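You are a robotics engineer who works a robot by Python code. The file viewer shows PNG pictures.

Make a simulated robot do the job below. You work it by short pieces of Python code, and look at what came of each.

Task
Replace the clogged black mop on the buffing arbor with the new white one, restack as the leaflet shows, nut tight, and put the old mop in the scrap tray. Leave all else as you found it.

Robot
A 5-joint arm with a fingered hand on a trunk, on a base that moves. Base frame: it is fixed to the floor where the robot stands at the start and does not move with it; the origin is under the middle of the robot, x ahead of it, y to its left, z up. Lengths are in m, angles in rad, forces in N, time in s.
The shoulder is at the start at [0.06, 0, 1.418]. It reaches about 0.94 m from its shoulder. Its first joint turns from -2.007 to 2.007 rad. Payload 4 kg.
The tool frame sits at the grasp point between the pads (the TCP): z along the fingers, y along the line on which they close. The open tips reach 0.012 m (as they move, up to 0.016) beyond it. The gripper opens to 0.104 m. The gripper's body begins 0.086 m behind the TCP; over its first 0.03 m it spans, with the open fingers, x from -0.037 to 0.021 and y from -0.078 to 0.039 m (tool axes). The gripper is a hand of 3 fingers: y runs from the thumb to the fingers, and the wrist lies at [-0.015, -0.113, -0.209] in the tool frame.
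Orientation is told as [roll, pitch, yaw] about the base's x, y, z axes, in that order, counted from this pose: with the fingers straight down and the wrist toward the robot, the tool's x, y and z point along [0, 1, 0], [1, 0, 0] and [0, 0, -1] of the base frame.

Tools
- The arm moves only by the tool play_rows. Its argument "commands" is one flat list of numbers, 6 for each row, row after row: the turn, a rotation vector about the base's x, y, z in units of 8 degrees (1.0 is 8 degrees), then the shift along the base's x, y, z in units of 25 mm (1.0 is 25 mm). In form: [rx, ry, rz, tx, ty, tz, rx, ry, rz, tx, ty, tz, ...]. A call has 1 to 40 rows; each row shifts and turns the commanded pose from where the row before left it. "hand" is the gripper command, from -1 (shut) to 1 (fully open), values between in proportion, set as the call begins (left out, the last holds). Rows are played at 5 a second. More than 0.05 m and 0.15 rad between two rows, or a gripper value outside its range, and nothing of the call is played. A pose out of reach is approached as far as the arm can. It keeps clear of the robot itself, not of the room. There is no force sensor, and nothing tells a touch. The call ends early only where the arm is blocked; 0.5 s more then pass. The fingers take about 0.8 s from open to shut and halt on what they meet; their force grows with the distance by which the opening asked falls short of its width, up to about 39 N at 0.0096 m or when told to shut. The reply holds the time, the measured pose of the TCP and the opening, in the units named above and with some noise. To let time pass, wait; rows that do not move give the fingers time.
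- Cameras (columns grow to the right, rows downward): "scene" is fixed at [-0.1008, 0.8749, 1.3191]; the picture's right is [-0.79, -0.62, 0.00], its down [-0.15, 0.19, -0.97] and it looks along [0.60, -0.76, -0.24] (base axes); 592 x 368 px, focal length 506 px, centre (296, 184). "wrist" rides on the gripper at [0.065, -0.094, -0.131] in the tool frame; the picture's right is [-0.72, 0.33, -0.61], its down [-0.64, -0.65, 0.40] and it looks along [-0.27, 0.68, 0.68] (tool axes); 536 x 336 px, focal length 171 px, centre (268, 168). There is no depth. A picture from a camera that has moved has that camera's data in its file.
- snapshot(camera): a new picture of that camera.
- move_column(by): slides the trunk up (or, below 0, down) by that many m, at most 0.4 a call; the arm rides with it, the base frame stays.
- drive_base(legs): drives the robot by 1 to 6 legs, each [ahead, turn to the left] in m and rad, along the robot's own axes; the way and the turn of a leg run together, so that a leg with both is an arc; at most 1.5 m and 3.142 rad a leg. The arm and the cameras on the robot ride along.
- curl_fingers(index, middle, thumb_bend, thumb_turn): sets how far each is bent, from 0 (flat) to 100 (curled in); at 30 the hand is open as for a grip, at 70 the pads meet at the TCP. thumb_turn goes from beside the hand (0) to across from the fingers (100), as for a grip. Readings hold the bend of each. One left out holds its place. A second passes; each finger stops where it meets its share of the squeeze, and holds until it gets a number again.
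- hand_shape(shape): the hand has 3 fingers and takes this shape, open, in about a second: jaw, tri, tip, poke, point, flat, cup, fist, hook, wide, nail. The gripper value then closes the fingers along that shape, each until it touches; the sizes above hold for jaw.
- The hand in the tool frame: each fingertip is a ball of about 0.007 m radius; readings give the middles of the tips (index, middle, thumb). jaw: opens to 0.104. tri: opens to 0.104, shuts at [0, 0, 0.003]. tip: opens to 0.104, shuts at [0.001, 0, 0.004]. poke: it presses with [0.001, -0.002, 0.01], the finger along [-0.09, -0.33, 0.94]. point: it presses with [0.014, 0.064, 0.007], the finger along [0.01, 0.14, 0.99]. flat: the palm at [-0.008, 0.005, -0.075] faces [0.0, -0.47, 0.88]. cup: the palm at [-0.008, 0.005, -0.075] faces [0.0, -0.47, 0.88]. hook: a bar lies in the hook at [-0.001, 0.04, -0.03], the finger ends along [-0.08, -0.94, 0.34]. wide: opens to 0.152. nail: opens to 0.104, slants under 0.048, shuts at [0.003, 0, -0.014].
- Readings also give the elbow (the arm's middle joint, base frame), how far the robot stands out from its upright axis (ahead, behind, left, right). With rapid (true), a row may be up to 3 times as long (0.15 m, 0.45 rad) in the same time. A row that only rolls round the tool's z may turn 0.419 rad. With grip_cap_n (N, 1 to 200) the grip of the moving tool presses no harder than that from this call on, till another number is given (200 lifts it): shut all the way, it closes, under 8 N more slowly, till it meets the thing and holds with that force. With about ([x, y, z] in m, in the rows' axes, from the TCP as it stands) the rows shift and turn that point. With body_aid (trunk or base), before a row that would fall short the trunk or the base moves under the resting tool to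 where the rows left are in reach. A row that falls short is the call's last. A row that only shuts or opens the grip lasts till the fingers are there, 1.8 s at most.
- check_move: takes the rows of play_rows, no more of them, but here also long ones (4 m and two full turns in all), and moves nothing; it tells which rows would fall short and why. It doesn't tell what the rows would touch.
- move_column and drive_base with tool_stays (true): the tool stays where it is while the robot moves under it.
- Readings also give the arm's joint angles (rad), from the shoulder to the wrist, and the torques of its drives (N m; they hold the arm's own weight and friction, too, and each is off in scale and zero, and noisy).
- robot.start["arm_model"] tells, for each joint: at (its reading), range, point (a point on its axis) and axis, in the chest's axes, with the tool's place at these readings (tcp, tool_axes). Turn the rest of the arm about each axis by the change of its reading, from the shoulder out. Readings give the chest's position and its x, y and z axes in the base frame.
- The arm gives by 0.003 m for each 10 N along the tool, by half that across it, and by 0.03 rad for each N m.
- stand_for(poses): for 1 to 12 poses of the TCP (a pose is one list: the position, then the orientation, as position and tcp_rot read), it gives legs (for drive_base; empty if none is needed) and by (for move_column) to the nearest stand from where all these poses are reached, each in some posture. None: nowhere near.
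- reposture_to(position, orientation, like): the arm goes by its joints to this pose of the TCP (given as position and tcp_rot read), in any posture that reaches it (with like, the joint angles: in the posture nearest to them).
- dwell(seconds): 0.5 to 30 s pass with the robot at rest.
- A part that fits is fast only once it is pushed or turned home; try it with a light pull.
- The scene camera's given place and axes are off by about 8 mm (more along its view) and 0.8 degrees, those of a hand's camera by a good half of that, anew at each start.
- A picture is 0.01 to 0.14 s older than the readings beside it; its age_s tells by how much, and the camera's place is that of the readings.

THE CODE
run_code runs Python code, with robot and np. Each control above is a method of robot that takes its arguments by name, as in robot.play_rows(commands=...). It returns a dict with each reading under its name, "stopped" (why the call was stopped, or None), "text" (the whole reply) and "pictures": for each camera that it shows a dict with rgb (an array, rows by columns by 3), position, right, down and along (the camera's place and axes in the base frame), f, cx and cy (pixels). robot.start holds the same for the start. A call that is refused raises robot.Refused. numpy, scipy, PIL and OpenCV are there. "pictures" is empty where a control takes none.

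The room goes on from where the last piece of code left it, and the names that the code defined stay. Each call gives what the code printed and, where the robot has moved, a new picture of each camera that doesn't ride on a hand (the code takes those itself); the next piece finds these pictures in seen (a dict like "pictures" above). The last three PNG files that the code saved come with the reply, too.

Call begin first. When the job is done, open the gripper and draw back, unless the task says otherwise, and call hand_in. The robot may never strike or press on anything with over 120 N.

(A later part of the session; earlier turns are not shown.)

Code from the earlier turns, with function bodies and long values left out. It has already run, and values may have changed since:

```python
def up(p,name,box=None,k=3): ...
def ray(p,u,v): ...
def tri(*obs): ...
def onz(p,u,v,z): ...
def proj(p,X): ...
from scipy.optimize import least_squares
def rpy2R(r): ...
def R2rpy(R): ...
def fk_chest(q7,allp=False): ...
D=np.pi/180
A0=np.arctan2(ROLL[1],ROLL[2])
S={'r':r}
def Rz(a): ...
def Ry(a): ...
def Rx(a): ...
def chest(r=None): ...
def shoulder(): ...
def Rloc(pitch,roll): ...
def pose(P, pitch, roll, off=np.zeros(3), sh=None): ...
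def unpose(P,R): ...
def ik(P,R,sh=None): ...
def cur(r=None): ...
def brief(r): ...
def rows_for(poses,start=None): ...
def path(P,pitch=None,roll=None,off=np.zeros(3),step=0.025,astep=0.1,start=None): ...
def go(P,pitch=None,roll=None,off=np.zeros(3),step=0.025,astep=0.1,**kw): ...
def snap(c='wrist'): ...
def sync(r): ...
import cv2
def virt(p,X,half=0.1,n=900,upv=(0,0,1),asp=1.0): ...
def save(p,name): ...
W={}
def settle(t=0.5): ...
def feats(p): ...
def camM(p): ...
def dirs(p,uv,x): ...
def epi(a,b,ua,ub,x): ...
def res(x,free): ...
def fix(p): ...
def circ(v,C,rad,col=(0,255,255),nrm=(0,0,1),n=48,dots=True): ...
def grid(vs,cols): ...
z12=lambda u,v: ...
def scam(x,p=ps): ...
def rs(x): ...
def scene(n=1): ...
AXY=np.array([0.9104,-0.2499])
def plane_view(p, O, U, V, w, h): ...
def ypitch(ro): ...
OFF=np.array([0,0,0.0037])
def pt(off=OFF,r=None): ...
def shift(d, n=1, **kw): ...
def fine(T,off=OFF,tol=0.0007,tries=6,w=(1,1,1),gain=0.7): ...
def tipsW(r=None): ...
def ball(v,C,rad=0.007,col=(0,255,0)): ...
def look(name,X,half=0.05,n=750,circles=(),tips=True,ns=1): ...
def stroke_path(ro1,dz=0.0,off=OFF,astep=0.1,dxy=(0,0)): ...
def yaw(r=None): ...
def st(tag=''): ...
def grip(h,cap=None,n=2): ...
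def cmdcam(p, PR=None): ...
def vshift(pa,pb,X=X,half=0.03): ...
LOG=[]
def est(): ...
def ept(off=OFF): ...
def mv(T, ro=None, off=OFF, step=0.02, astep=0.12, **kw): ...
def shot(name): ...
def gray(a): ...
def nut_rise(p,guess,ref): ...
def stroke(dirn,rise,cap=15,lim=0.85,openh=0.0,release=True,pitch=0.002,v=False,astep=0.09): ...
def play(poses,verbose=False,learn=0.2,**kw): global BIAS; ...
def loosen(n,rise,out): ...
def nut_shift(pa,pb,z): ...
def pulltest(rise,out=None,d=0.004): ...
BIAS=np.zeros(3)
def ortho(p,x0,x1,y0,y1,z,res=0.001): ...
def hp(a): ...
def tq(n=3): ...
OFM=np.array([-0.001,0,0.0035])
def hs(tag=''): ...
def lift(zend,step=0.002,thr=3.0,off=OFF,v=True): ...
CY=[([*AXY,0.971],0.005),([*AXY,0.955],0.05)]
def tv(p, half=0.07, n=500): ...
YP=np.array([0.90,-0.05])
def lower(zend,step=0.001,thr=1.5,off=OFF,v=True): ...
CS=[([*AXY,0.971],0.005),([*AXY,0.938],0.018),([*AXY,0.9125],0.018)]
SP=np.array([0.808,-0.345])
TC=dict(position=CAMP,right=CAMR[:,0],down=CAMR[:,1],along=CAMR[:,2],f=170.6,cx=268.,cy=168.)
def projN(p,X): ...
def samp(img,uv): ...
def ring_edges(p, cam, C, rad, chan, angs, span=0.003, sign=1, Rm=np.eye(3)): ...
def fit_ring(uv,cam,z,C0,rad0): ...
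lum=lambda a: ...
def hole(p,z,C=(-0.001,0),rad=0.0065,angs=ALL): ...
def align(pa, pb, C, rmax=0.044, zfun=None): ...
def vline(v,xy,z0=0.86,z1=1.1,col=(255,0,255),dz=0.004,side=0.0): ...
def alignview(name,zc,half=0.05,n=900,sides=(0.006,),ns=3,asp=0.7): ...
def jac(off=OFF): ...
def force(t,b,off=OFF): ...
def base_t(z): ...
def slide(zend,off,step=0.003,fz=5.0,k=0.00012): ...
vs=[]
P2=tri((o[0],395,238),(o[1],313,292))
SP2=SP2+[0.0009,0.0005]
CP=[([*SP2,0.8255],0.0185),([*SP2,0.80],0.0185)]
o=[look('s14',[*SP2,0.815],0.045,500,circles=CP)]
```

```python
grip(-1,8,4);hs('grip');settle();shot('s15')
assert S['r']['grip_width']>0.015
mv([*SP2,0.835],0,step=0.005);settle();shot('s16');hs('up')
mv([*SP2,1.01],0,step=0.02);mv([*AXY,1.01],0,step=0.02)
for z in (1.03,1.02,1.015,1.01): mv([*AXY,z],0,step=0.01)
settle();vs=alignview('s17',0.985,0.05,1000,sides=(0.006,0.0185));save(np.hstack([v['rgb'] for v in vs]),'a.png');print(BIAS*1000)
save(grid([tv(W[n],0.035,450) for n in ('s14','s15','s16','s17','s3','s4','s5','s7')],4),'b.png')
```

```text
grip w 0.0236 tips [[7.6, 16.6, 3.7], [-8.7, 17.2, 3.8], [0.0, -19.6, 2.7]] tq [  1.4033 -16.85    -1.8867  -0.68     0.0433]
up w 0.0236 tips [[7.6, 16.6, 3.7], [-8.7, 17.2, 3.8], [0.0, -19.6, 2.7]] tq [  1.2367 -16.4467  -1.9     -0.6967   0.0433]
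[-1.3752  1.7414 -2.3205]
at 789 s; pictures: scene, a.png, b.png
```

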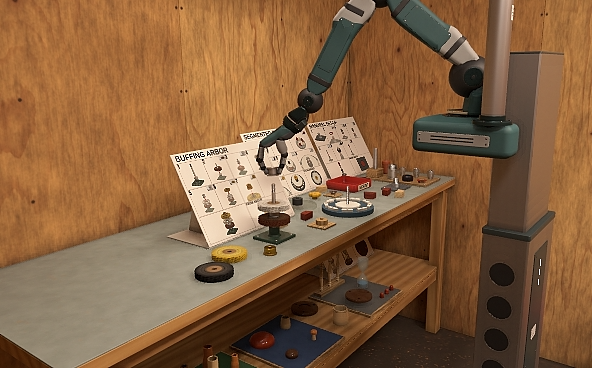

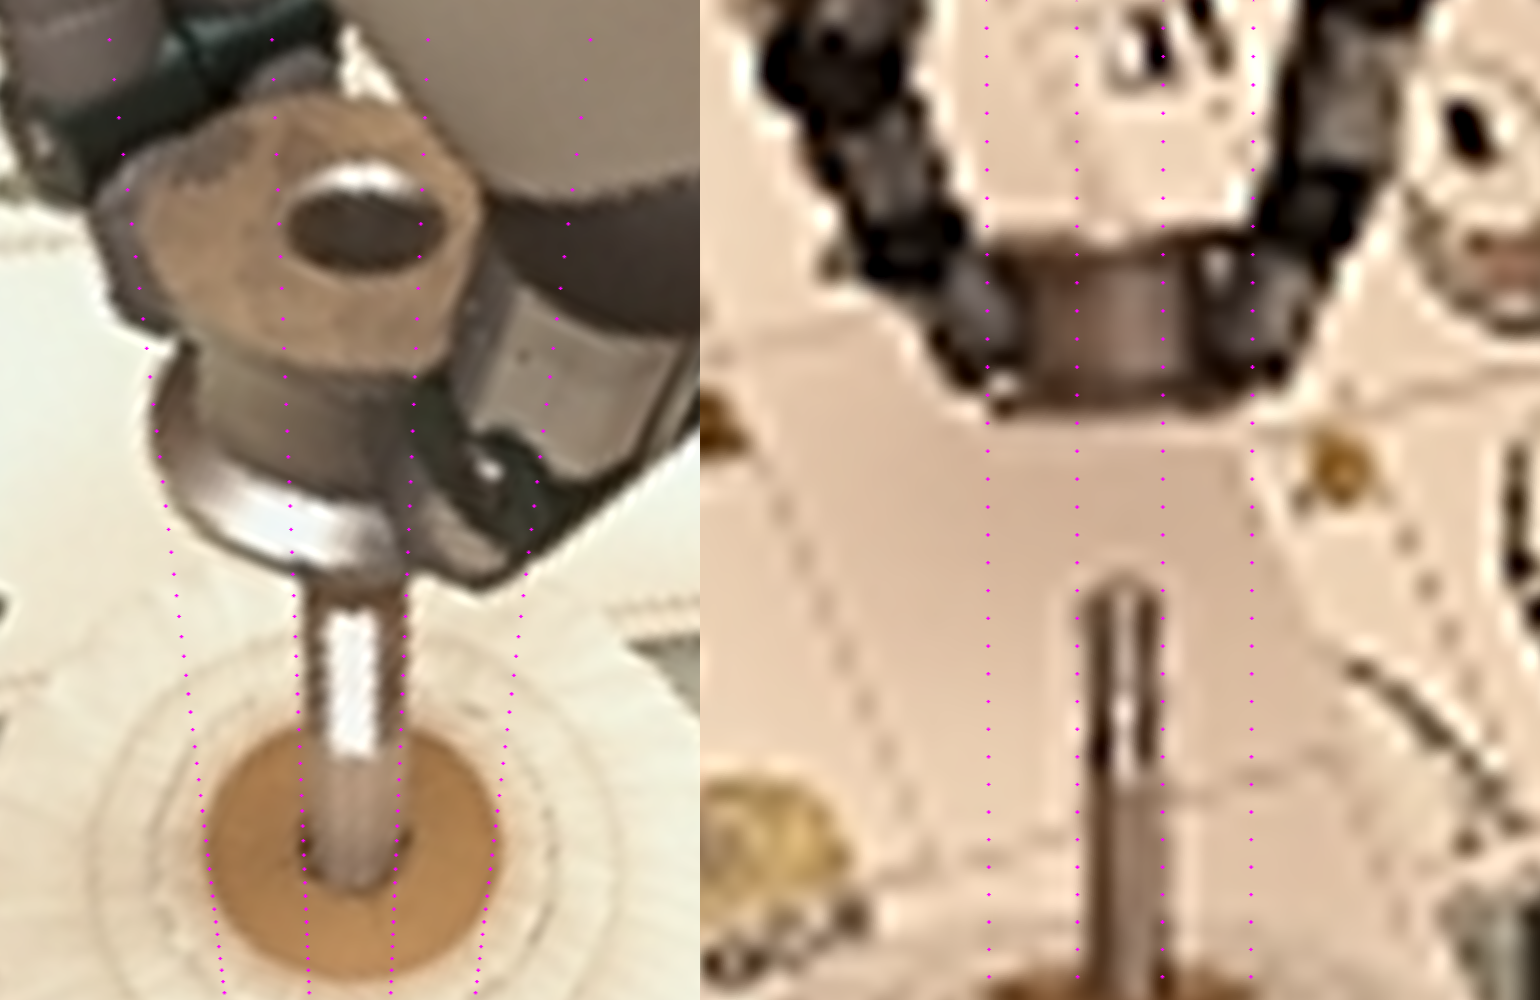

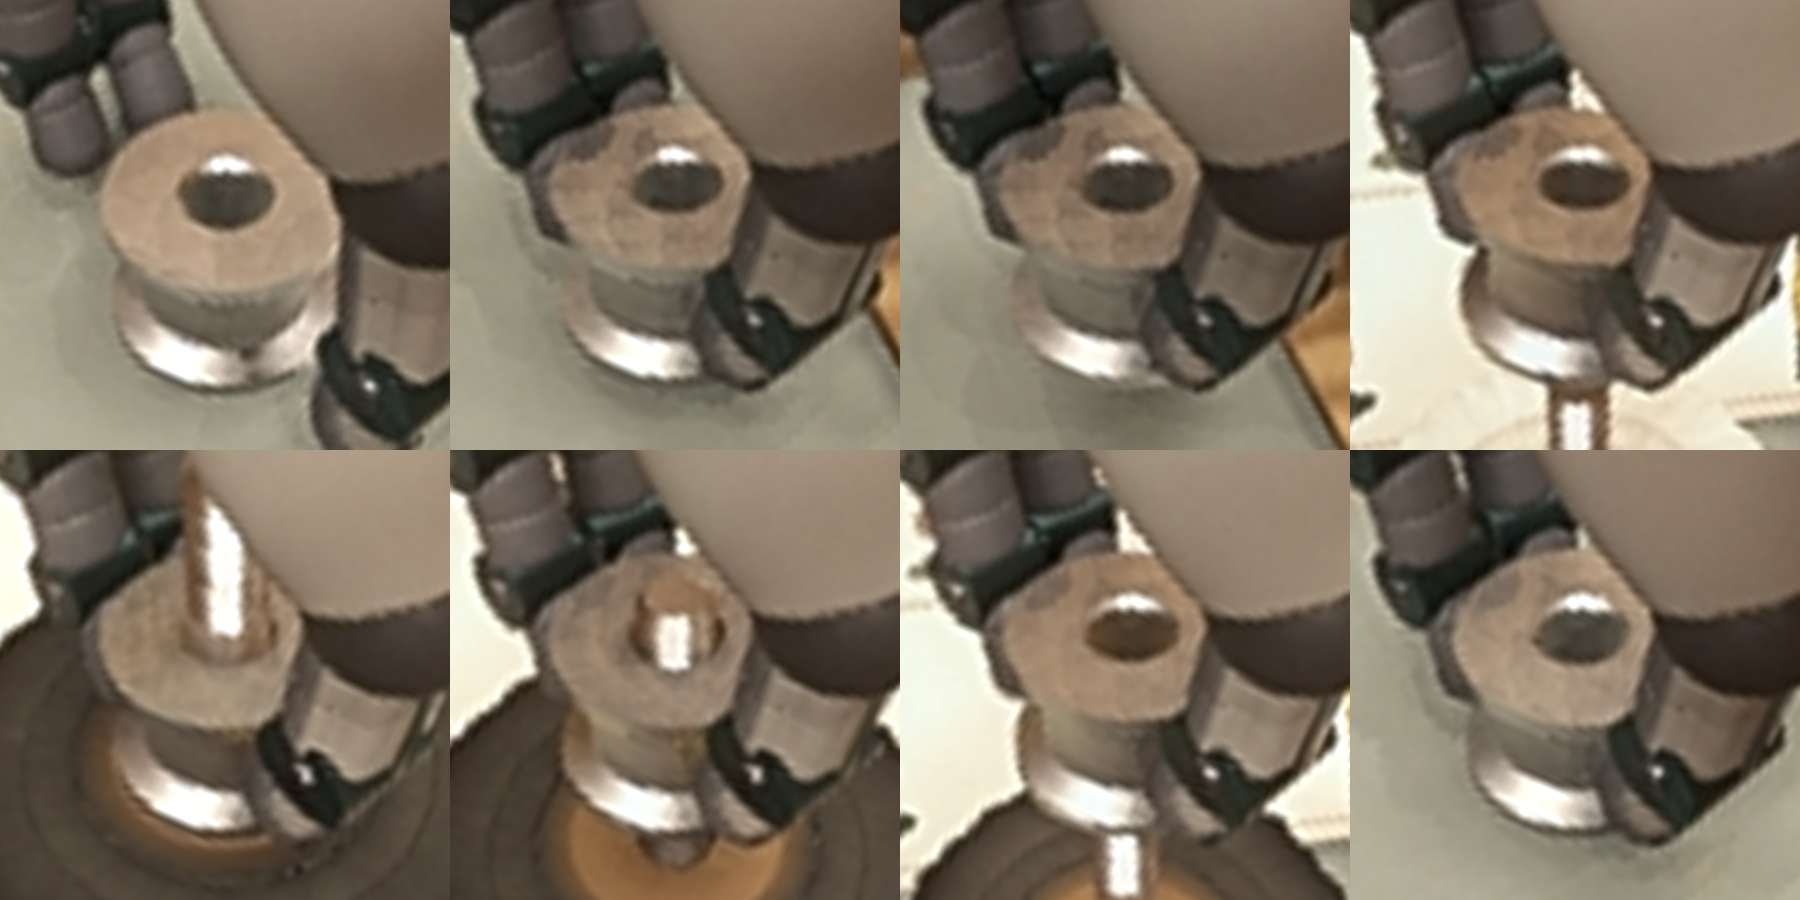

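```python
def to_tool(v,PR):
    P,R=PR;return {**v,'position':R.T@(v['position']-P),'right':R.T@v['right'],'down':R.T@v['down'],'along':R.T@v['along']}
def axis_of(x): 
    n=np.array([x[3],x[4],-1.0]);return n/np.linalg.norm(n)   # the part's up axis in the tool frame
def cdist(v,pts,C,n,rad):
    out=[]
    for u,w_ in pts:
        o_,d=ray(v,u,w_);X=o_+d*((C-o_)@n)/(d@n);out.append(np.linalg.norm(X-C)-rad)
    return np.array(out)*1000
def fit_part(v,rings,x0,zprior=None):
    def f(x):
        n=axis_of(x);r_=[cdist(v,pts,x[:3]+n*h,n,rad) for h,rad,pts in rings]
        if zprior: r_.append([(x[2]-zprior[0])/zprior[1]*0.2])
        return np.concatenate(r_)
    s=least_squares(f,x0,x_scale=[.001,.001,.001,.03,.03]);return s.x,s.fun
def auto_fit(p,rings,x0,zprior,it=4):
    # rings: (h,rad,angles in deg about the tool's z from +x,chan,sign)
    x=np.array(x0,float)
    for k in range(it):
        n=axis_of(x);ex=np.cross([0,1,0],-n);ex/=np.linalg.norm(ex);Rm=np.c_[ex,np.cross(-n,ex),-n]
        rr=[(h,rad,ring_edges(p,TC,x[:3]+n*h,rad,ch,np.array(an)*D,0.002,sg,Rm)) for h,rad,an,ch,sg in rings]
        x,fun=fit_part(TC,rr,x,zprior)
    return x,fun,rr
vt=to_tool(vs[0],W['s17']['est'])
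rings=[(0.0125,0.0072,[(283,225),(449,222),(365,278),(365,162),(305,262),(428,260),(310,180),(422,180)]),(0.0125,0.0187,[(365,372),(280,358),(200,318),(142,230),(340,98),(260,108)]),(-0.0118,0.0187,[(152,430),(170,490),(220,542),(290,573)])]
x,fun=fit_part(vt,rings,[0,0,0.003,0,0],(0.003,0.001));print(x[:3]*1000,np.arctan(x[3:])/D,fun.round(2))
v14=tv(W['s14'],0.035,900);vt14=to_tool(v14,W['s14']['est'])
r14=[(0.0125,0.0072,[(356,384),(550,384),(452,460),(452,310)]),(0.0125,0.0187,[(202,410),(452,578),(300,540),(600,545),(440,218),(300,262)]),(-0.0118,0.0187,[(226,610),(300,730),(452,780),(600,735)])]
x14,f14=fit_part(vt14,r14,[0,0,0.004,0,0],(0.0044,0.001));print('upright check',x14[:3]*1000,np.arctan(x14[3:])/D,f14.round(2))
def draw_part(v,x,rings,PR=None):
    n=axis_of(x);P,R=PR if PR is not None else (np.zeros(3),np.eye(3))
    for h,rad,*_ in rings: circ(v,P+R@(x[:3]+n*h),rad,nrm=R@n,n=40)
a=virt(W['s17'],ept(),0.035,900);b=virt(W['s17s'],ept(),0.035,900)
for v in (a,b): draw_part(v,x,rings,W['s17']['est'])
draw_part(v14,x14,r14,W['s14']['est'])
save(grid([a,b],2),'a.png');save(v14,'b.png');XSP=x
```

```text
[ 0.647  -2.9603  1.0154] [-5.4512  5.5284] [-0.23 -0.21  0.28  1.1   0.31 -0.07  0.11  0.44  0.2   0.04 -0.22  0.01 -0.71 -0.14  0.21 -0.05  0.07  0.15 -0.4 ]
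upright check [ 0.2729 -1.0456  4.1426] [0.2708 0.1496] [ 0.11  0.01  0.38  0.83  0.13 -0.07 -0.08  0.05 -0.08 -0.58  0.17 -0.06  0.16 -0.15 -0.05]
at 789 s; pictures: a.png, b.png
```

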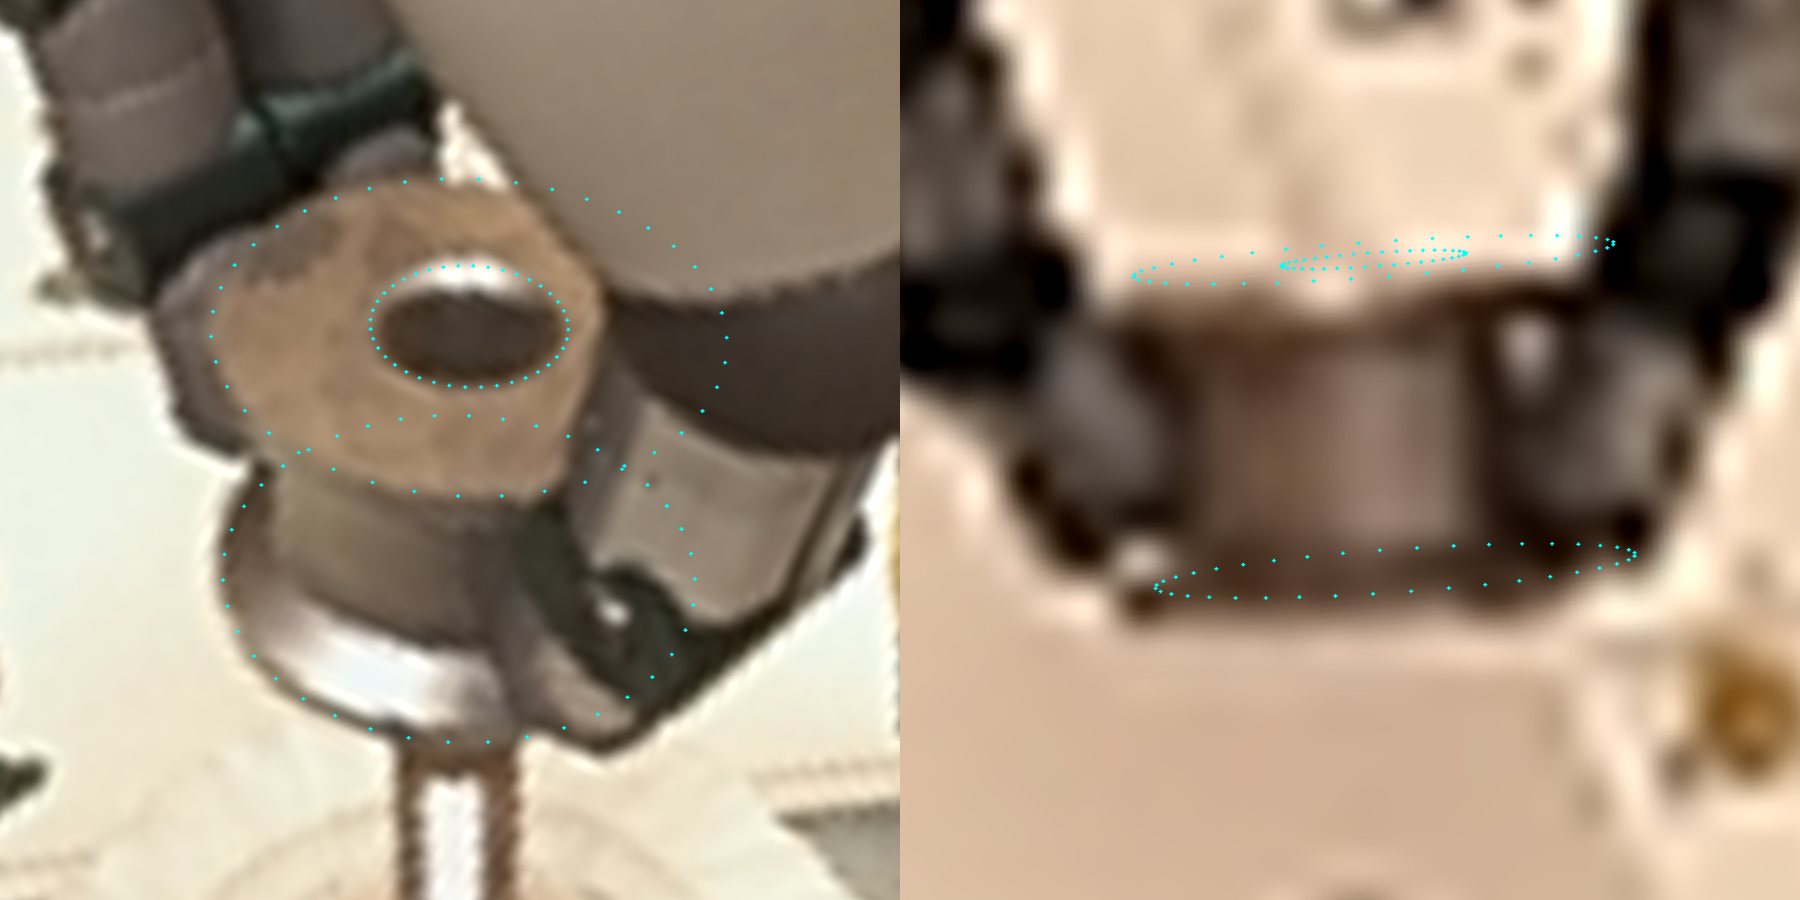

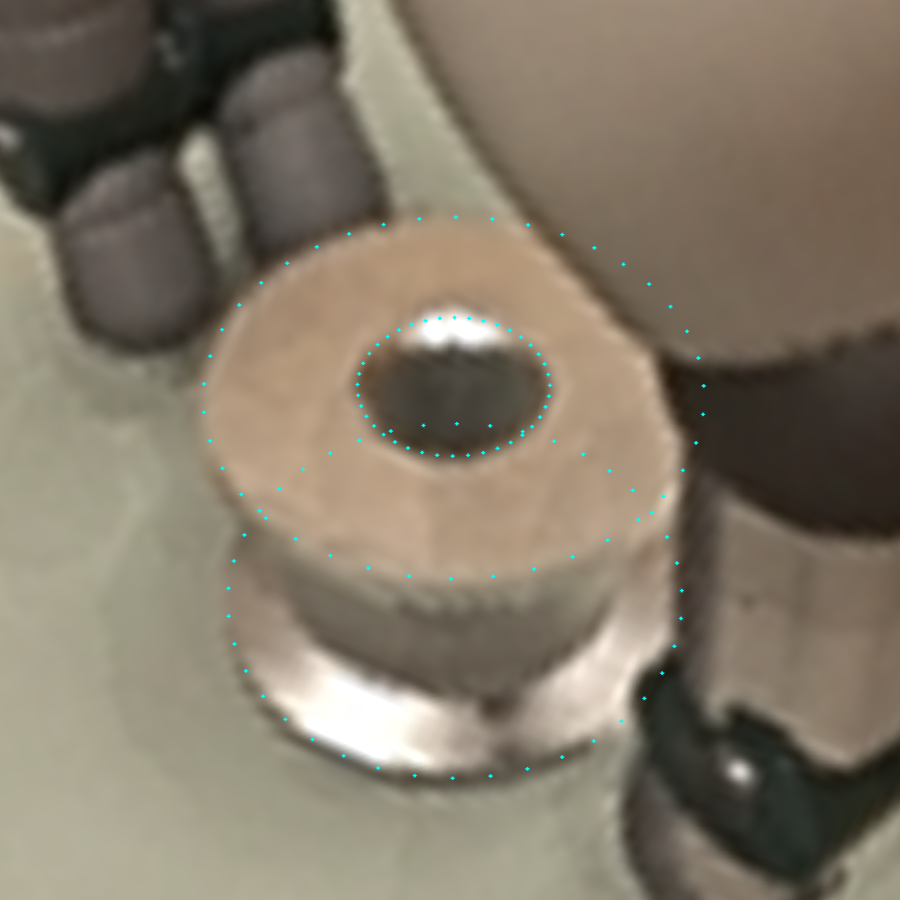

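```python
x,fun=fit_part(vt,rings,XSP,(0.0034,0.0001));print(x[:3]*1000,np.arctan(x[3:])/D);XSP=x
def level(n):
    s=least_squares(lambda a:(Rloc(a[0],a[1])@n)[:2],[A0,0]);return s.x
HOLD=[None]
_mv=mv
def mv(T,ro=None,off=OFF,step=0.02,astep=0.12,**kw):
    if HOLD[0] is None or ro is not None: return _mv(T,ro,off,step,astep,**kw)
    return play(path(np.array(T,float)-BIAS,HOLD[0][0],HOLD[0][1],off,step*1.0001,astep),**kw)
n=axis_of(XSP);HOLD[0]=level(n);OS=XSP[:3].copy();print(HOLD[0]/D)
mv([*AXY,1.015],off=OS,astep=0.04)
for z in (1.01,1.005,1.0): mv([*AXY,z],off=OS,step=0.01)
settle();vs=alignview('s18',0.98,0.045,1000,sides=(0.006,0.0185))
for v in vs: draw_part(v,XSP,rings,W['s18']['est'])
save(np.hstack([v['rgb'] for v in vs]),'a.png');print(BIAS*1000,tq(5))
```

```text
[-0.302  -0.9477  3.2736] [-5.7219  4.5772]
[41.8964 -8.559 ]
[-1.8399  1.5949 -2.6543] [  1.354 -16.054  -4.974  -0.76    0.034]
at 794 s; pictures: scene, a.png
```

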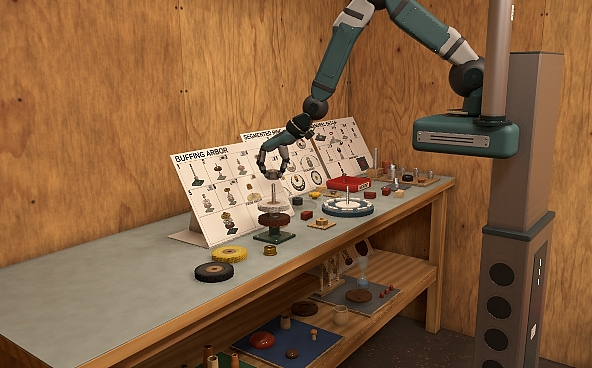

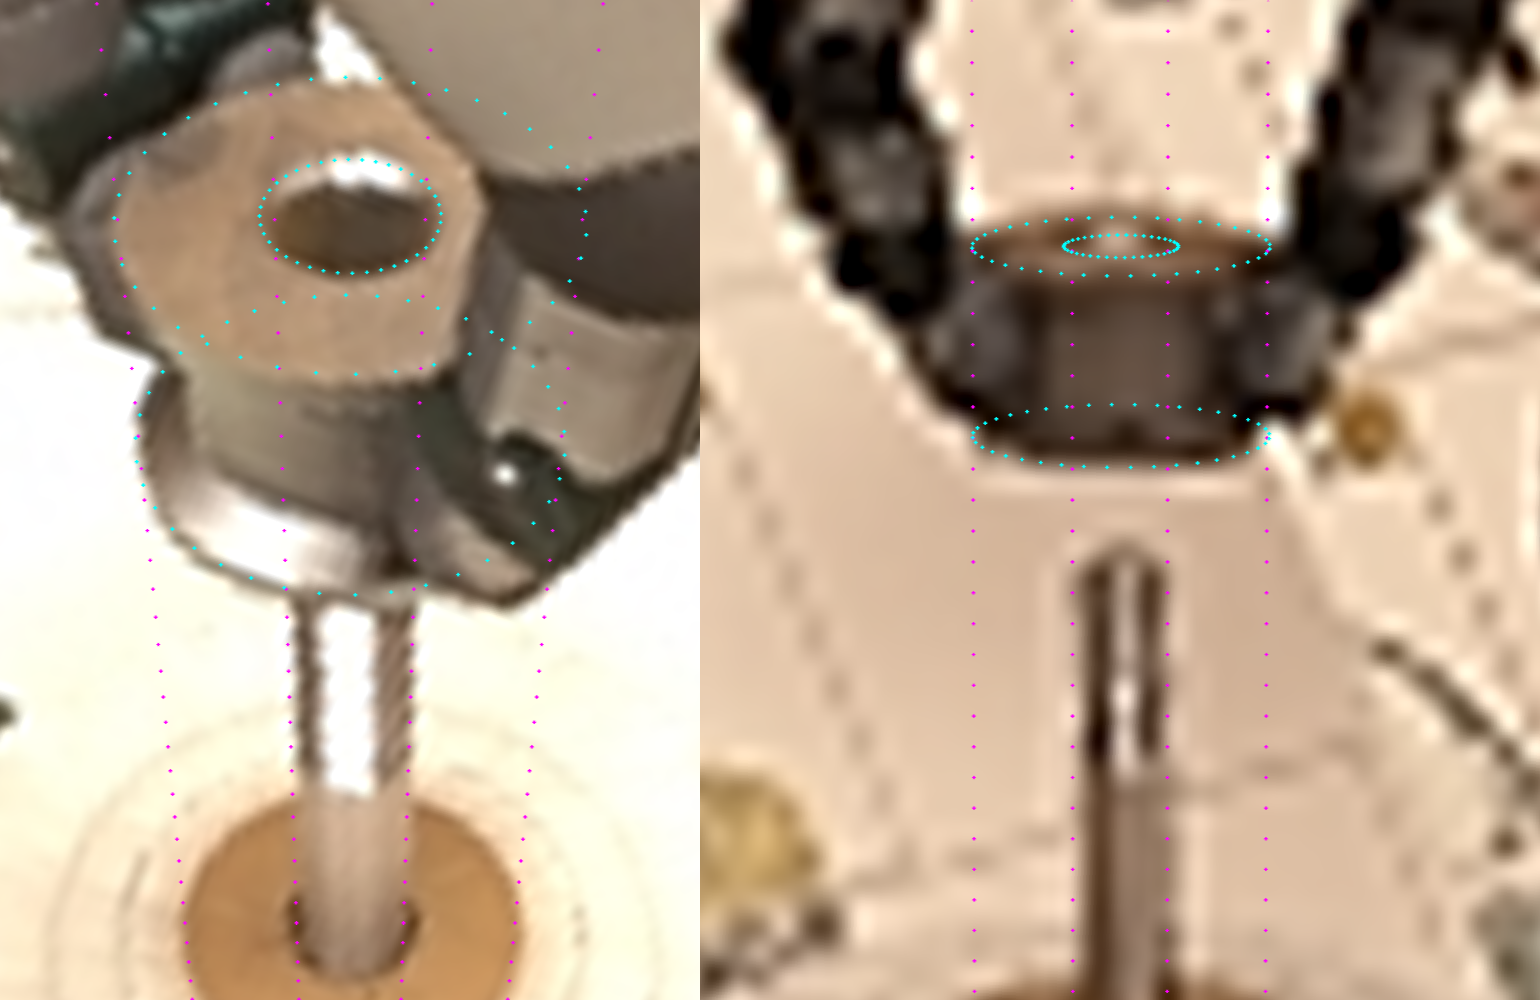

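```python
TXY=AXY+[0.0001,-0.0004]
mv([*TXY,0.99],off=OS,step=0.005,learn=0);tb=tq(6);print(tb)
_bt=base_t;DB=[tb-_bt(0.99)]
def base_t(z): return _bt(z)+DB[0]
z,hit=slide(0.972,OS,step=0.0015,fz=3.0);print(z,hit)
if not hit: z,hit=slide(0.931,OS,step=0.003,fz=4.0);print(z,hit)
settle();o=look('s19',[*AXY,0.945],0.045,600,circles=CS);save(grid(o,2),'a.png')
```

```text
[  1.3217 -16.5367  -4.885   -0.725    0.0417]
   z 0.9885 xy [ 0.1 -0.4] F [-0.4 -0.8  0.8]
   z 0.9870 xy [ 0.1    -0.4948] F [-0.2 -0.1  0.4]
   z 0.9855 xy [ 0.1    -0.4948] F [-0.4 -0.3  0.7]
   z 0.9840 xy [ 0.1    -0.4948] F [-0.4 -0.6  0.4]
   z 0.9825 xy [ 0.1    -0.5669] F [-0.4 -0.   0.7]
   z 0.9810 xy [ 0.1    -0.5669] F [-1.5 -0.5  0.8]
   z 0.9795 xy [-0.08   -0.5669] F [-1.1 -0.2  0.7]
   z 0.9780 xy [-0.2126 -0.5669] F [-1.1 -0.6  0.7]
   z 0.9765 xy [-0.3428 -0.6415] F [-0.5 -0.5  0.5]
   z 0.9750 xy [-0.3428 -0.6415] F [-0.8 -0.5  0.7]
   z 0.9735 xy [-0.4365 -0.6415] F [-1.2 -0.4  1. ]
   z 0.9720 xy [-0.575  -0.6415] F [-1.3 -0.8  1.2]
0.9720000000000006 False
   z 0.9690 xy [-0.575  -0.6415] F [-0.8 -0.1 -0.3]
   z 0.9660 xy [-0.6661 -0.6415] F [-0.6 -0.2  0.2]
   z 0.9630 xy [-0.6661 -0.6415] F [-2.7  1.3  1.2]
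   z 0.9600 xy [-0.988  -0.4881] F [-1.2  0.4  0.6]
   z 0.9570 xy [-1.136  -0.4881] F [ 0.1  0.2 -0.3]
   z 0.9540 xy [-1.136  -0.4881] F [-0.7 -0.3  0.8]
   z 0.9510 xy [-1.2179 -0.4881] F [-0.3 -0.4  0.1]
   z 0.9480 xy [-1.2179 -0.4881] F [-0.2 -0.2 -0.1]
   z 0.9450 xy [-1.2179 -0.4881] F [-0.   0.5 -0.2]
   z 0.9420 xy [-1.2179 -0.4881] F [-0.4 -0.5  0.6]
   z 0.9390 xy [-1.2179 -0.4881] F [-0.2 -0.6  0.4]
   z 0.9360 xy [-1.2179 -0.4881] F [ 0.3  0.5 -1. ]
   z 0.9330 xy [-1.2179 -0.4881] F [ 0.1 -0.1 -0.9]
   z 0.9310 xy [-1.2179 -0.4881] F [-0.1 -0.7 -0.1]
0.931 False
at 827 s; pictures: scene, a.png
```

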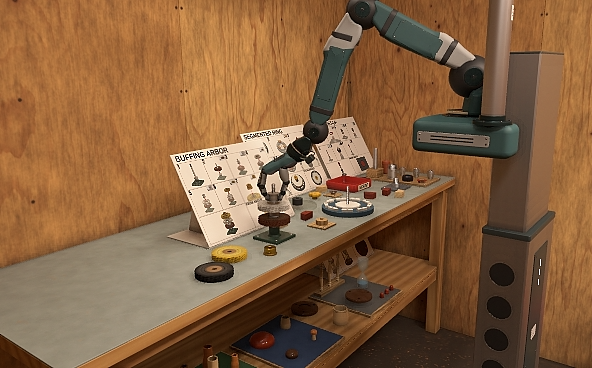

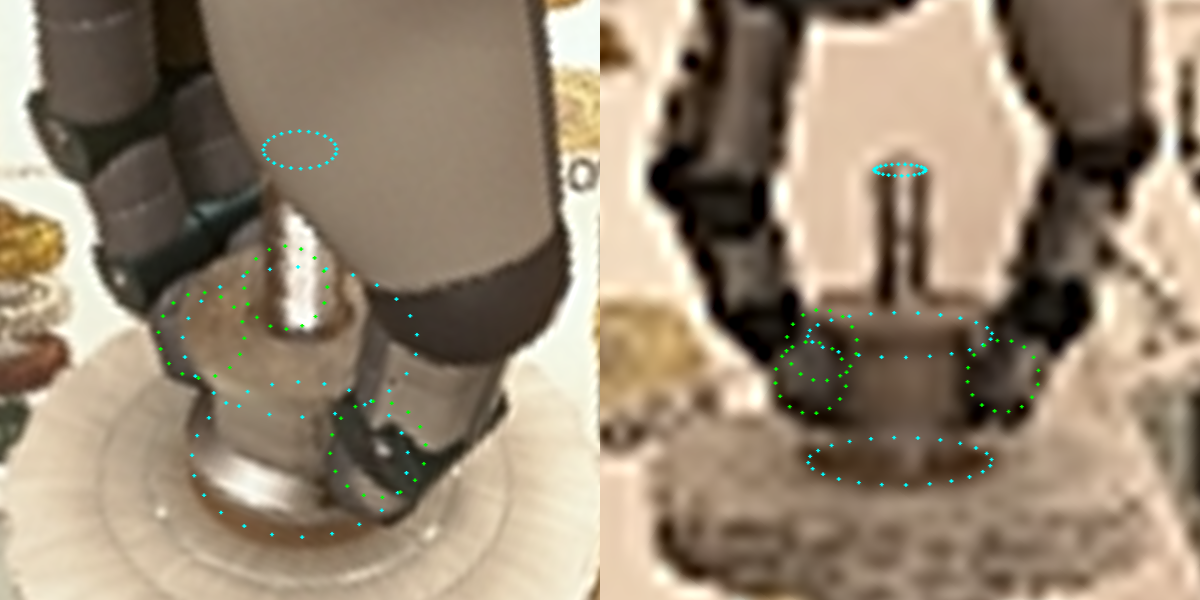

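```python
z,hit=slide(0.922,OS,step=0.001,fz=2.5);print(z,hit);assert hit
grip(0.15,None,3);mv([*ept(OS)[:2],0.99],off=OS,step=0.01);HOLD[0]=None;mv([*AXY,1.03],0);settle()
o=[look('s20',[*AXY,0.935],0.07,600,circles=CS,ns=2)]
S['r']=robot.hand_shape(shape='wide');grip(0.58,None,2)
mv([*YP,1.03],0,OFM,step=0.025);mv([*YP,0.88],0,OFM,step=0.025);mv([*YP,0.86],0,OFM,step=0.01);mv([*YP,0.85],0,OFM,step=0.01);settle()
CYP=[([*YP,0.817],0.05),([*YP,0.817],0.0065)]
o.append(look('y8',[*YP,0.817],0.07,600,circles=CYP))
save(np.hstack([grid(v,1) for v in o]),'a.png');print(BIAS*1000)
```

```text
z 0.9300 xy [-1.2179 -0.4881] F [-0.6 -1.2  0.8]
   z 0.9290 xy [-1.2179 -0.6268] F [-0.1 -0.2  0.1]
   z 0.9280 xy [-1.2179 -0.6268] F [-0.5 -0.9  0.7]
   z 0.9270 xy [-1.2179 -0.7296] F [-0.  -0.5 -0. ]
   z 0.9260 xy [-1.2179 -0.7296] F [-1.2  0.7 -0. ]
   z 0.9250 xy [-1.3579 -0.6474] F [-0.2  0.4  1. ]
   z 0.9240 xy [-1.3579 -0.6474] F [-0.3  0.5  2.2]
   z 0.9230 xy [-1.3579 -0.6474] F [-1.2 -0.1  5.3]
0.923 True
[-2.2607  2.5206 -1.7928]
at 850 s; pictures: scene, a.png
```

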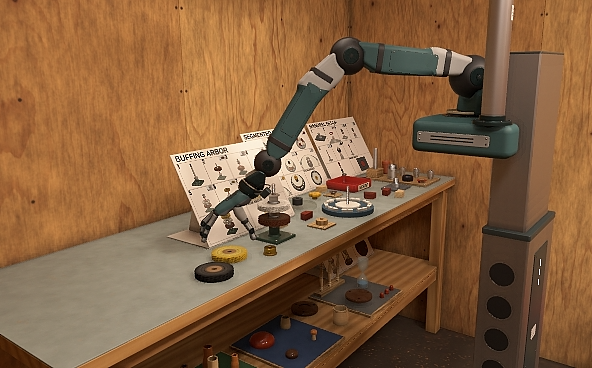

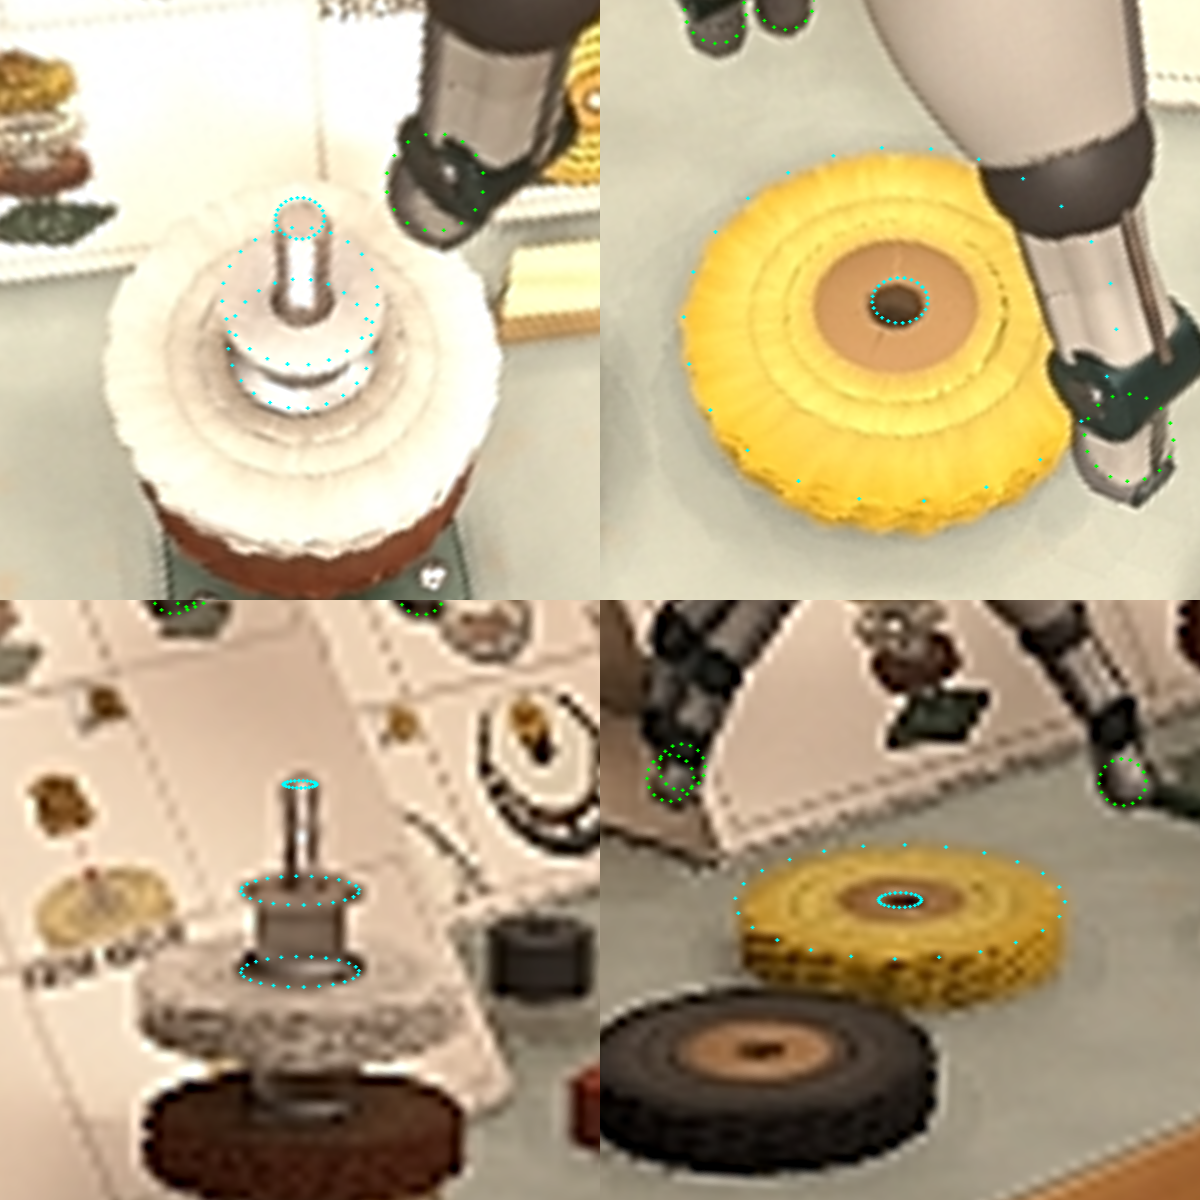

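```python
YP2=YP+[-0.0012,0.0];CYP=[([*YP2,0.817],0.05),([*YP2,0.817],0.0065)]
mv([*YP2,0.825],0,OFM,step=0.008);mv([*YP2,0.8102],0,OFM,step=0.004);settle();hs('open')
o=[look('y9',[*YP2,0.817],0.07,600,circles=CYP)];h_=hole(W['y9'],-0.001);print(h_)
assert np.hypot(h_[0][0]+1,h_[0][1])<3 and h_[1]<0.5
grip(0.42,12,2);grip(-1,12,4);hs('grip');settle();o.append(look('y10',[*YP2,0.817],0.07,600,circles=CYP))
mv([*YP2,0.835],0,OFM,step=0.004);settle();o.append(look('y11',[*YP2,0.84],0.07,600,circles=CYP));hs('up')
for n_ in ('y10','y11'): print(n_,align(W['y9'],W[n_],np.array([-0.001,0,-0.003])))
save(np.hstack([grid(v,1) for v in o]),'a.png')
```

```text
open w 0.1167 tips [[6.1, 67.7, -2.0], [-11.1, 66.1, 0.3], [-0.4, -67.8, -1.7]] tq [  1.1633 -20.9667  -5.77    -0.6533   0.0233]
(array([-1.6254,  0.9412,  6.3799]), np.float64(0.12))
grip w 0.0933 tips [[6.2, 52.7, 3.9], [-10.3, 51.9, 4.0], [-0.4, -58.3, 1.6]] tq [  1.6933 -20.5833  -5.8433  -0.67     0.0167]
up w 0.0934 tips [[5.0, 53.0, 4.5], [-10.3, 51.9, 4.0], [-0.2, -57.0, 1.7]] tq [  1.3167 -21.2067  -5.7733  -0.6867   0.04  ]
y10 (array([ 0.1573, -1.4113, -6.1752]), array([-0.1259, -2.1053,  0.5957]), np.float64(0.4209941672271793))
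y11 (array([-0.0875,  1.9455,  0.2165]), array([-0.4468, -2.0114,  1.0846]), np.float64(0.3506926342602151))
at 860 s; pictures: scene, a.png
```

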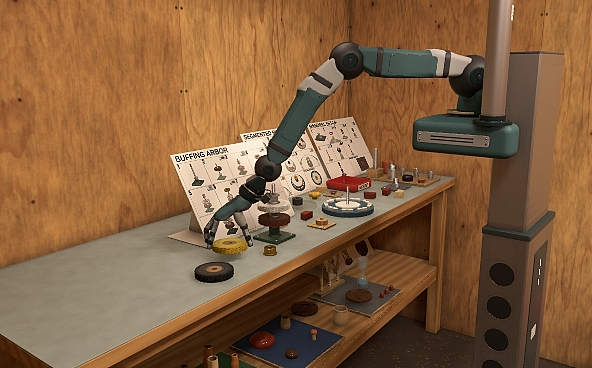

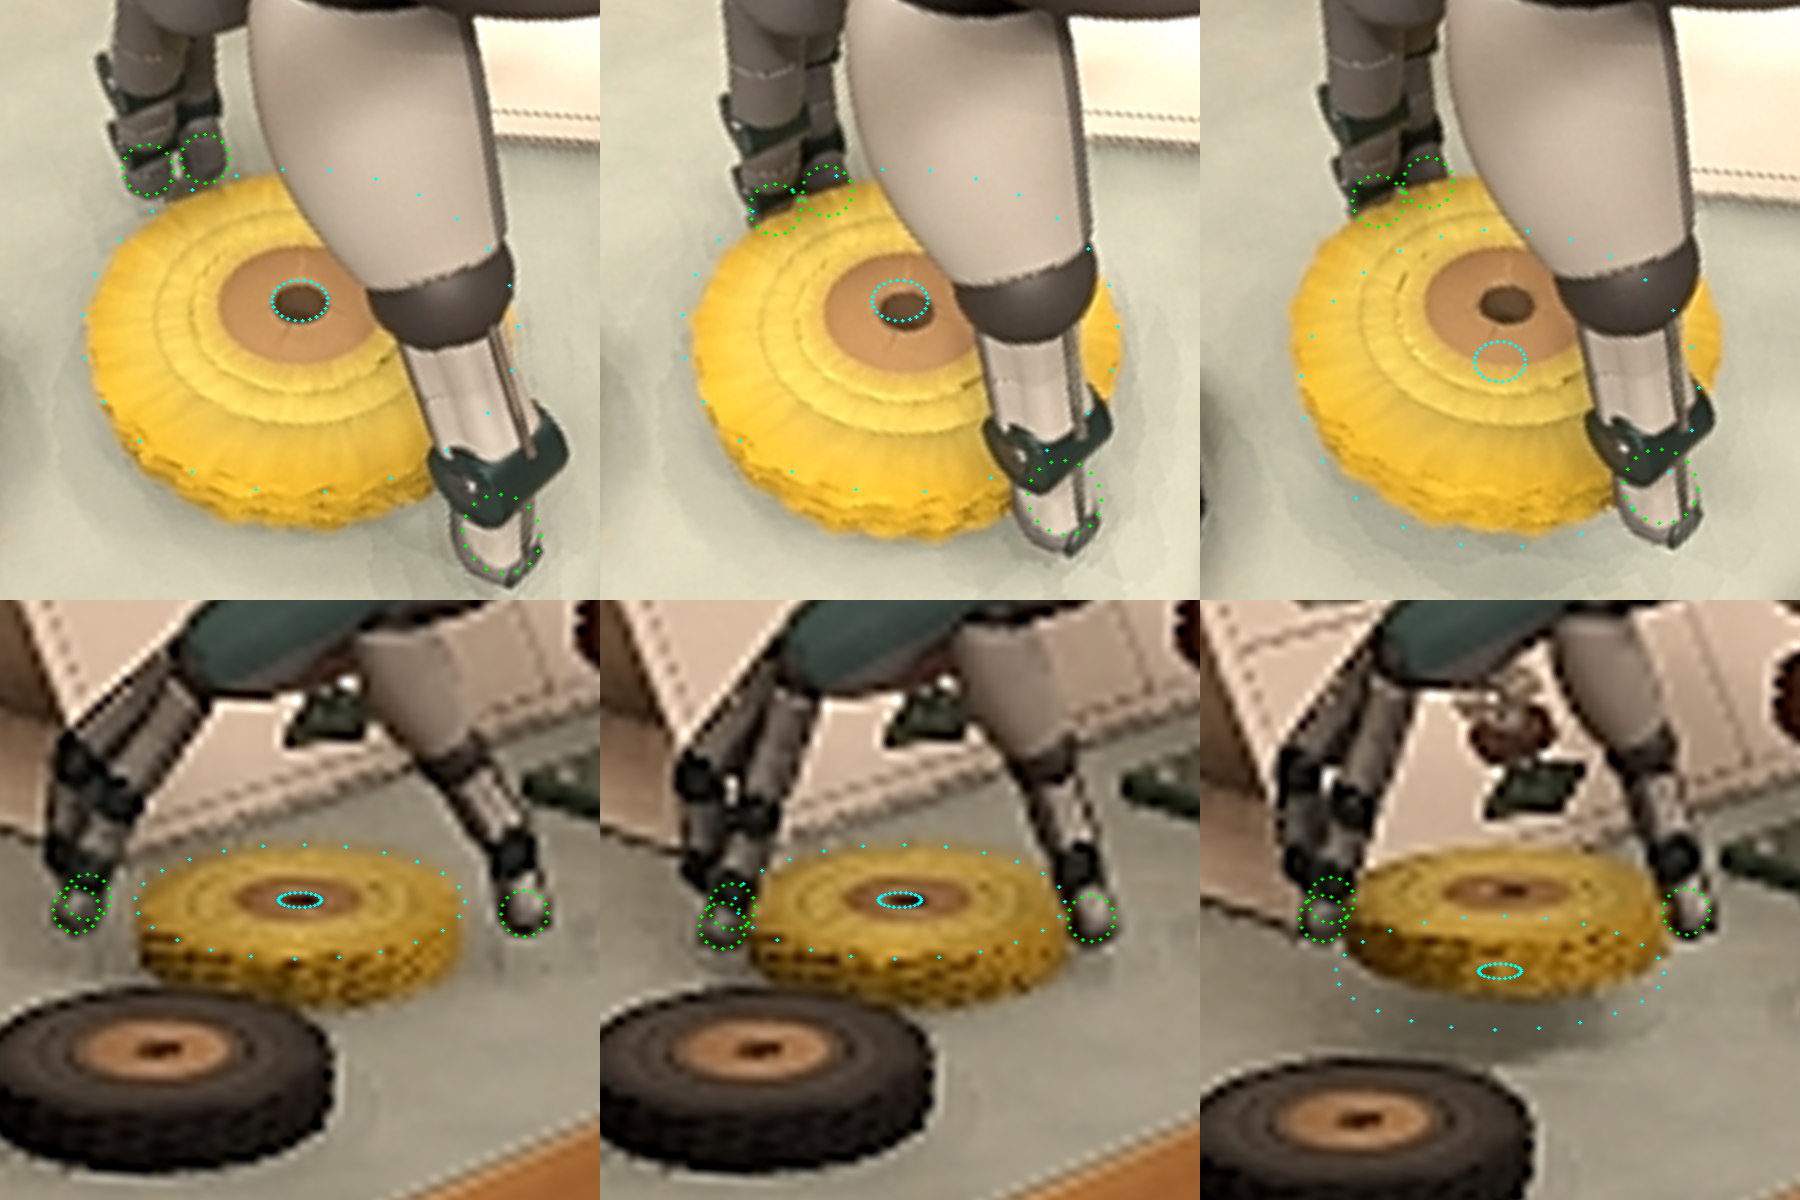

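```python
OY=np.array([-0.0015,-0.0018,0.0035])
mv([*YP2,1.02],0,OFM,step=0.018);mv([*AXY,1.02],0,OY,step=0.018)
for z in (1.04,1.065,1.06): mv([*AXY,z],0,OY,step=0.01)
settle();vs=alignview('y12',1.01,0.055,800,sides=(0.006,0.019))
for z in (1.03,1.01,1.0,0.995,0.99): mv([*AXY,z],0,OY,step=0.01)
settle();vs2_=alignview('y13',0.975,0.055,800,sides=(0.006,0.019,0.05))
save(np.vstack([np.hstack([v['rgb'] for v in vv]) for vv in (vs,vs2_)]),'a.png');print(BIAS*1000)
print(hole(W['y13'],0),hole(W['wh6'],-0.001),align(W['y9'],W['y13'],np.array([-0.001,0,-0.003])))
```

```text
[-1.8581  2.3278 -1.9128]
(array([-1.6168, -2.7318,  6.268 ]), np.float64(0.16)) (array([-1.6875, -0.2833,  6.4455]), np.float64(0.14)) (array([-0.4812,  0.978 , -0.1813]), array([-0.9055, -2.3151,  2.7066]), np.float64(0.38692637477786773))
at 873 s; pictures: scene, a.png
```

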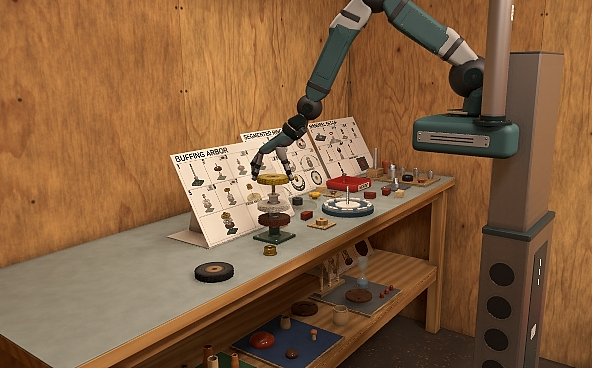

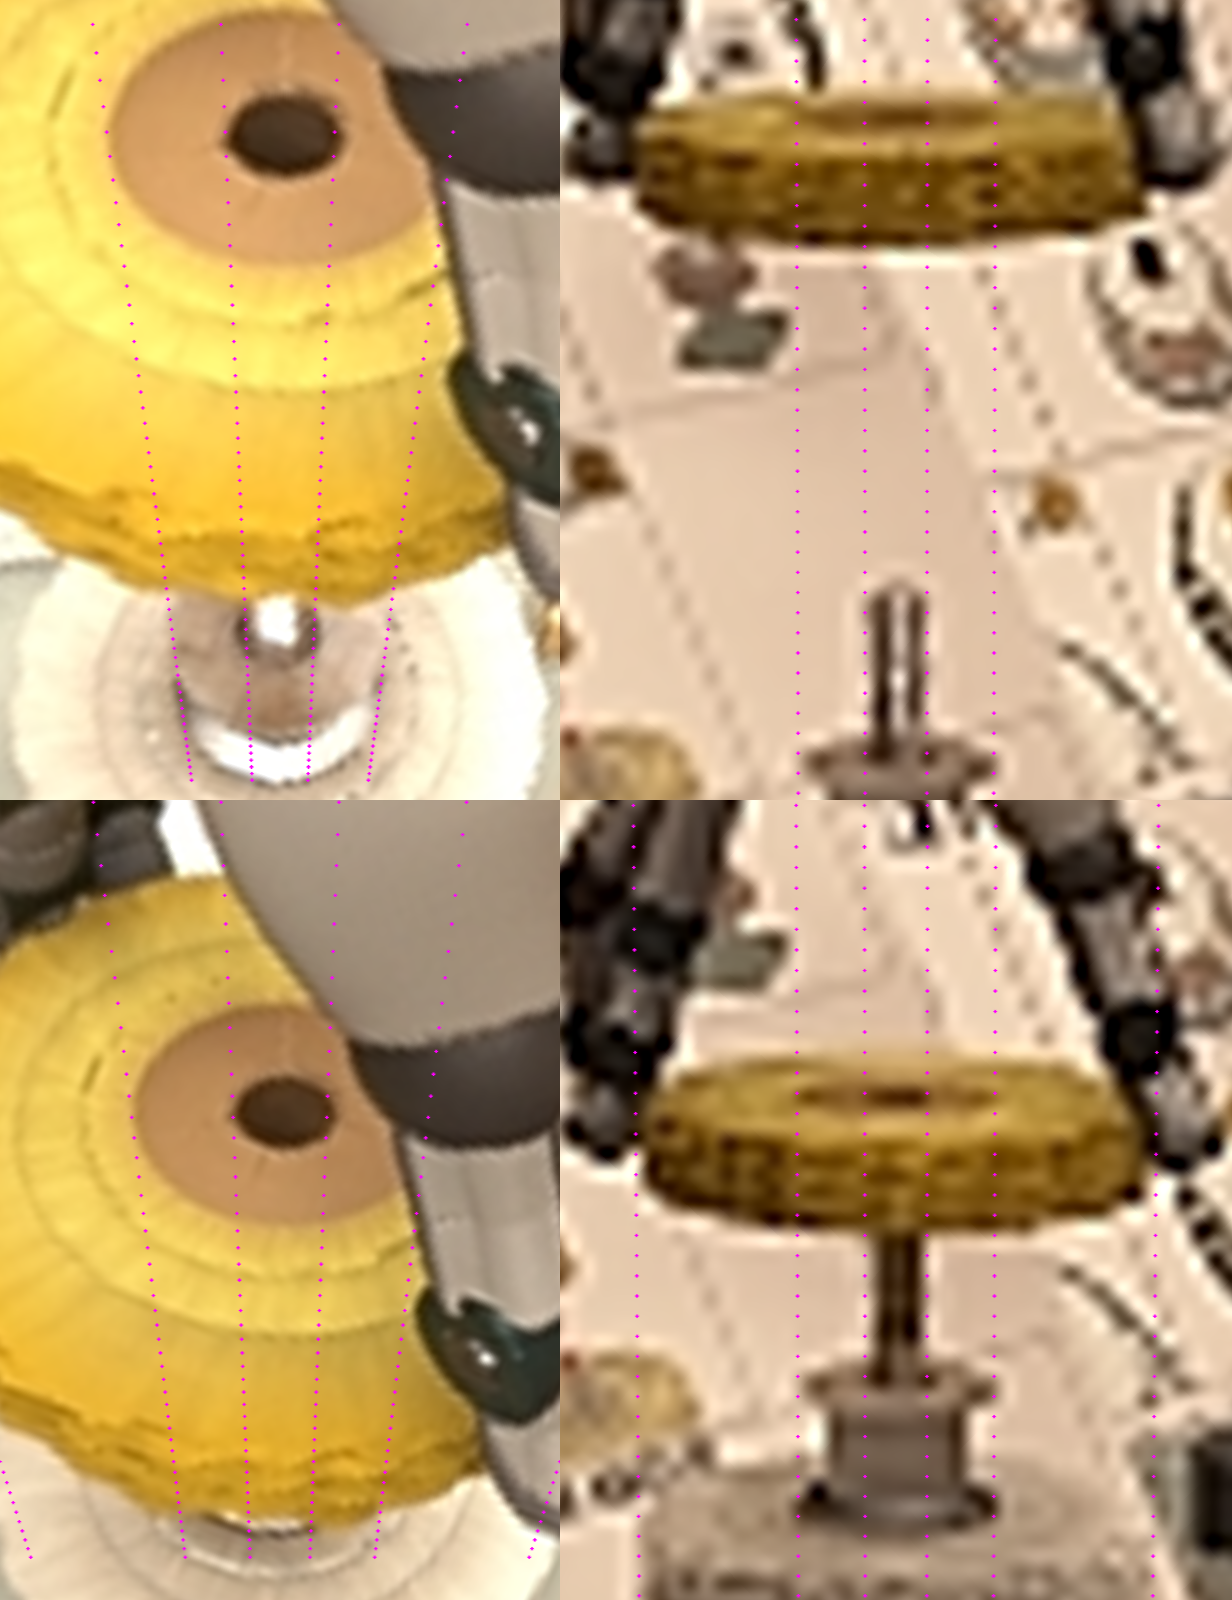

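```python
TXY=AXY+[-0.0006,0.0006]
mv([*TXY,0.987],0,OY,learn=0);tb=tq(4);print(tb);DB[0]=(tb-_bt(0.987))*0.5
z,hit=slide(0.972,OY,step=0.0015,fz=3.0);print(z,hit)
if not hit: z,hit=slide(0.954,OY,step=0.003,fz=4.0);print(z,hit)
if not hit: z,hit=slide(0.944,OY,step=0.001,fz=3.0);print(z,hit)
settle();o=look('y14',[*AXY,0.96],0.07,600,circles=CY);save(grid(o,2),'a.png')
```

```text
[  1.2925 -16.84    -5.2425  -0.705    0.0525]
   z 0.9855 xy [-0.6  0.6] F [ 0.2  0.1 -0.5]
   z 0.9840 xy [-0.6  0.6] F [-0.7 -0.3  0.9]
   z 0.9825 xy [-0.6834  0.6   ] F [ 0.1 -0.3  0. ]
   z 0.9810 xy [-0.6834  0.6   ] F [ 0.2  0.2 -0.6]
   z 0.9795 xy [-0.6834  0.6   ] F [-0.3  0.  -0.2]
   z 0.9780 xy [-0.6834  0.6   ] F [-0.7  0.2  0.2]
   z 0.9765 xy [-0.7661  0.6   ] F [-0.6 -0.   0.3]
   z 0.9750 xy [-0.8415  0.6   ] F [-0.4 -0.2  0.3]
   z 0.9735 xy [-0.8415  0.6   ] F [-0.3 -0.2 -0.5]
   z 0.9720 xy [-0.8415  0.6   ] F [-0.2 -0.4 -0.4]
0.9720000000000005 False
   z 0.9690 xy [-0.8415  0.6   ] F [-0.3 -0.2 -0.6]
   z 0.9660 xy [-0.8415  0.6   ] F [-0.6 -0.3 -0.4]
   z 0.9630 xy [-0.8415  0.6   ] F [-0.9 -0.1  0.1]
   z 0.9600 xy [-0.9451  0.6   ] F [-0.3 -0.2 -0.6]
   z 0.9570 xy [-0.9451  0.6   ] F [-0.9  0.2 -0.7]
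   z 0.9540 xy [-1.0473  0.6   ] F [-0.8  0.4 -0.6]
0.9540000000000005 False
   z 0.9530 xy [-1.0473  0.6   ] F [-0.6 -0.1  0.8]
   z 0.9520 xy [-1.0473  0.6   ] F [-0.3  2.6  2.1]
   z 0.9510 xy [-1.0473  0.9153] F [-0.4  1.   3.3]
0.9510000000000005 True
at 896 s; pictures: scene, a.png
```

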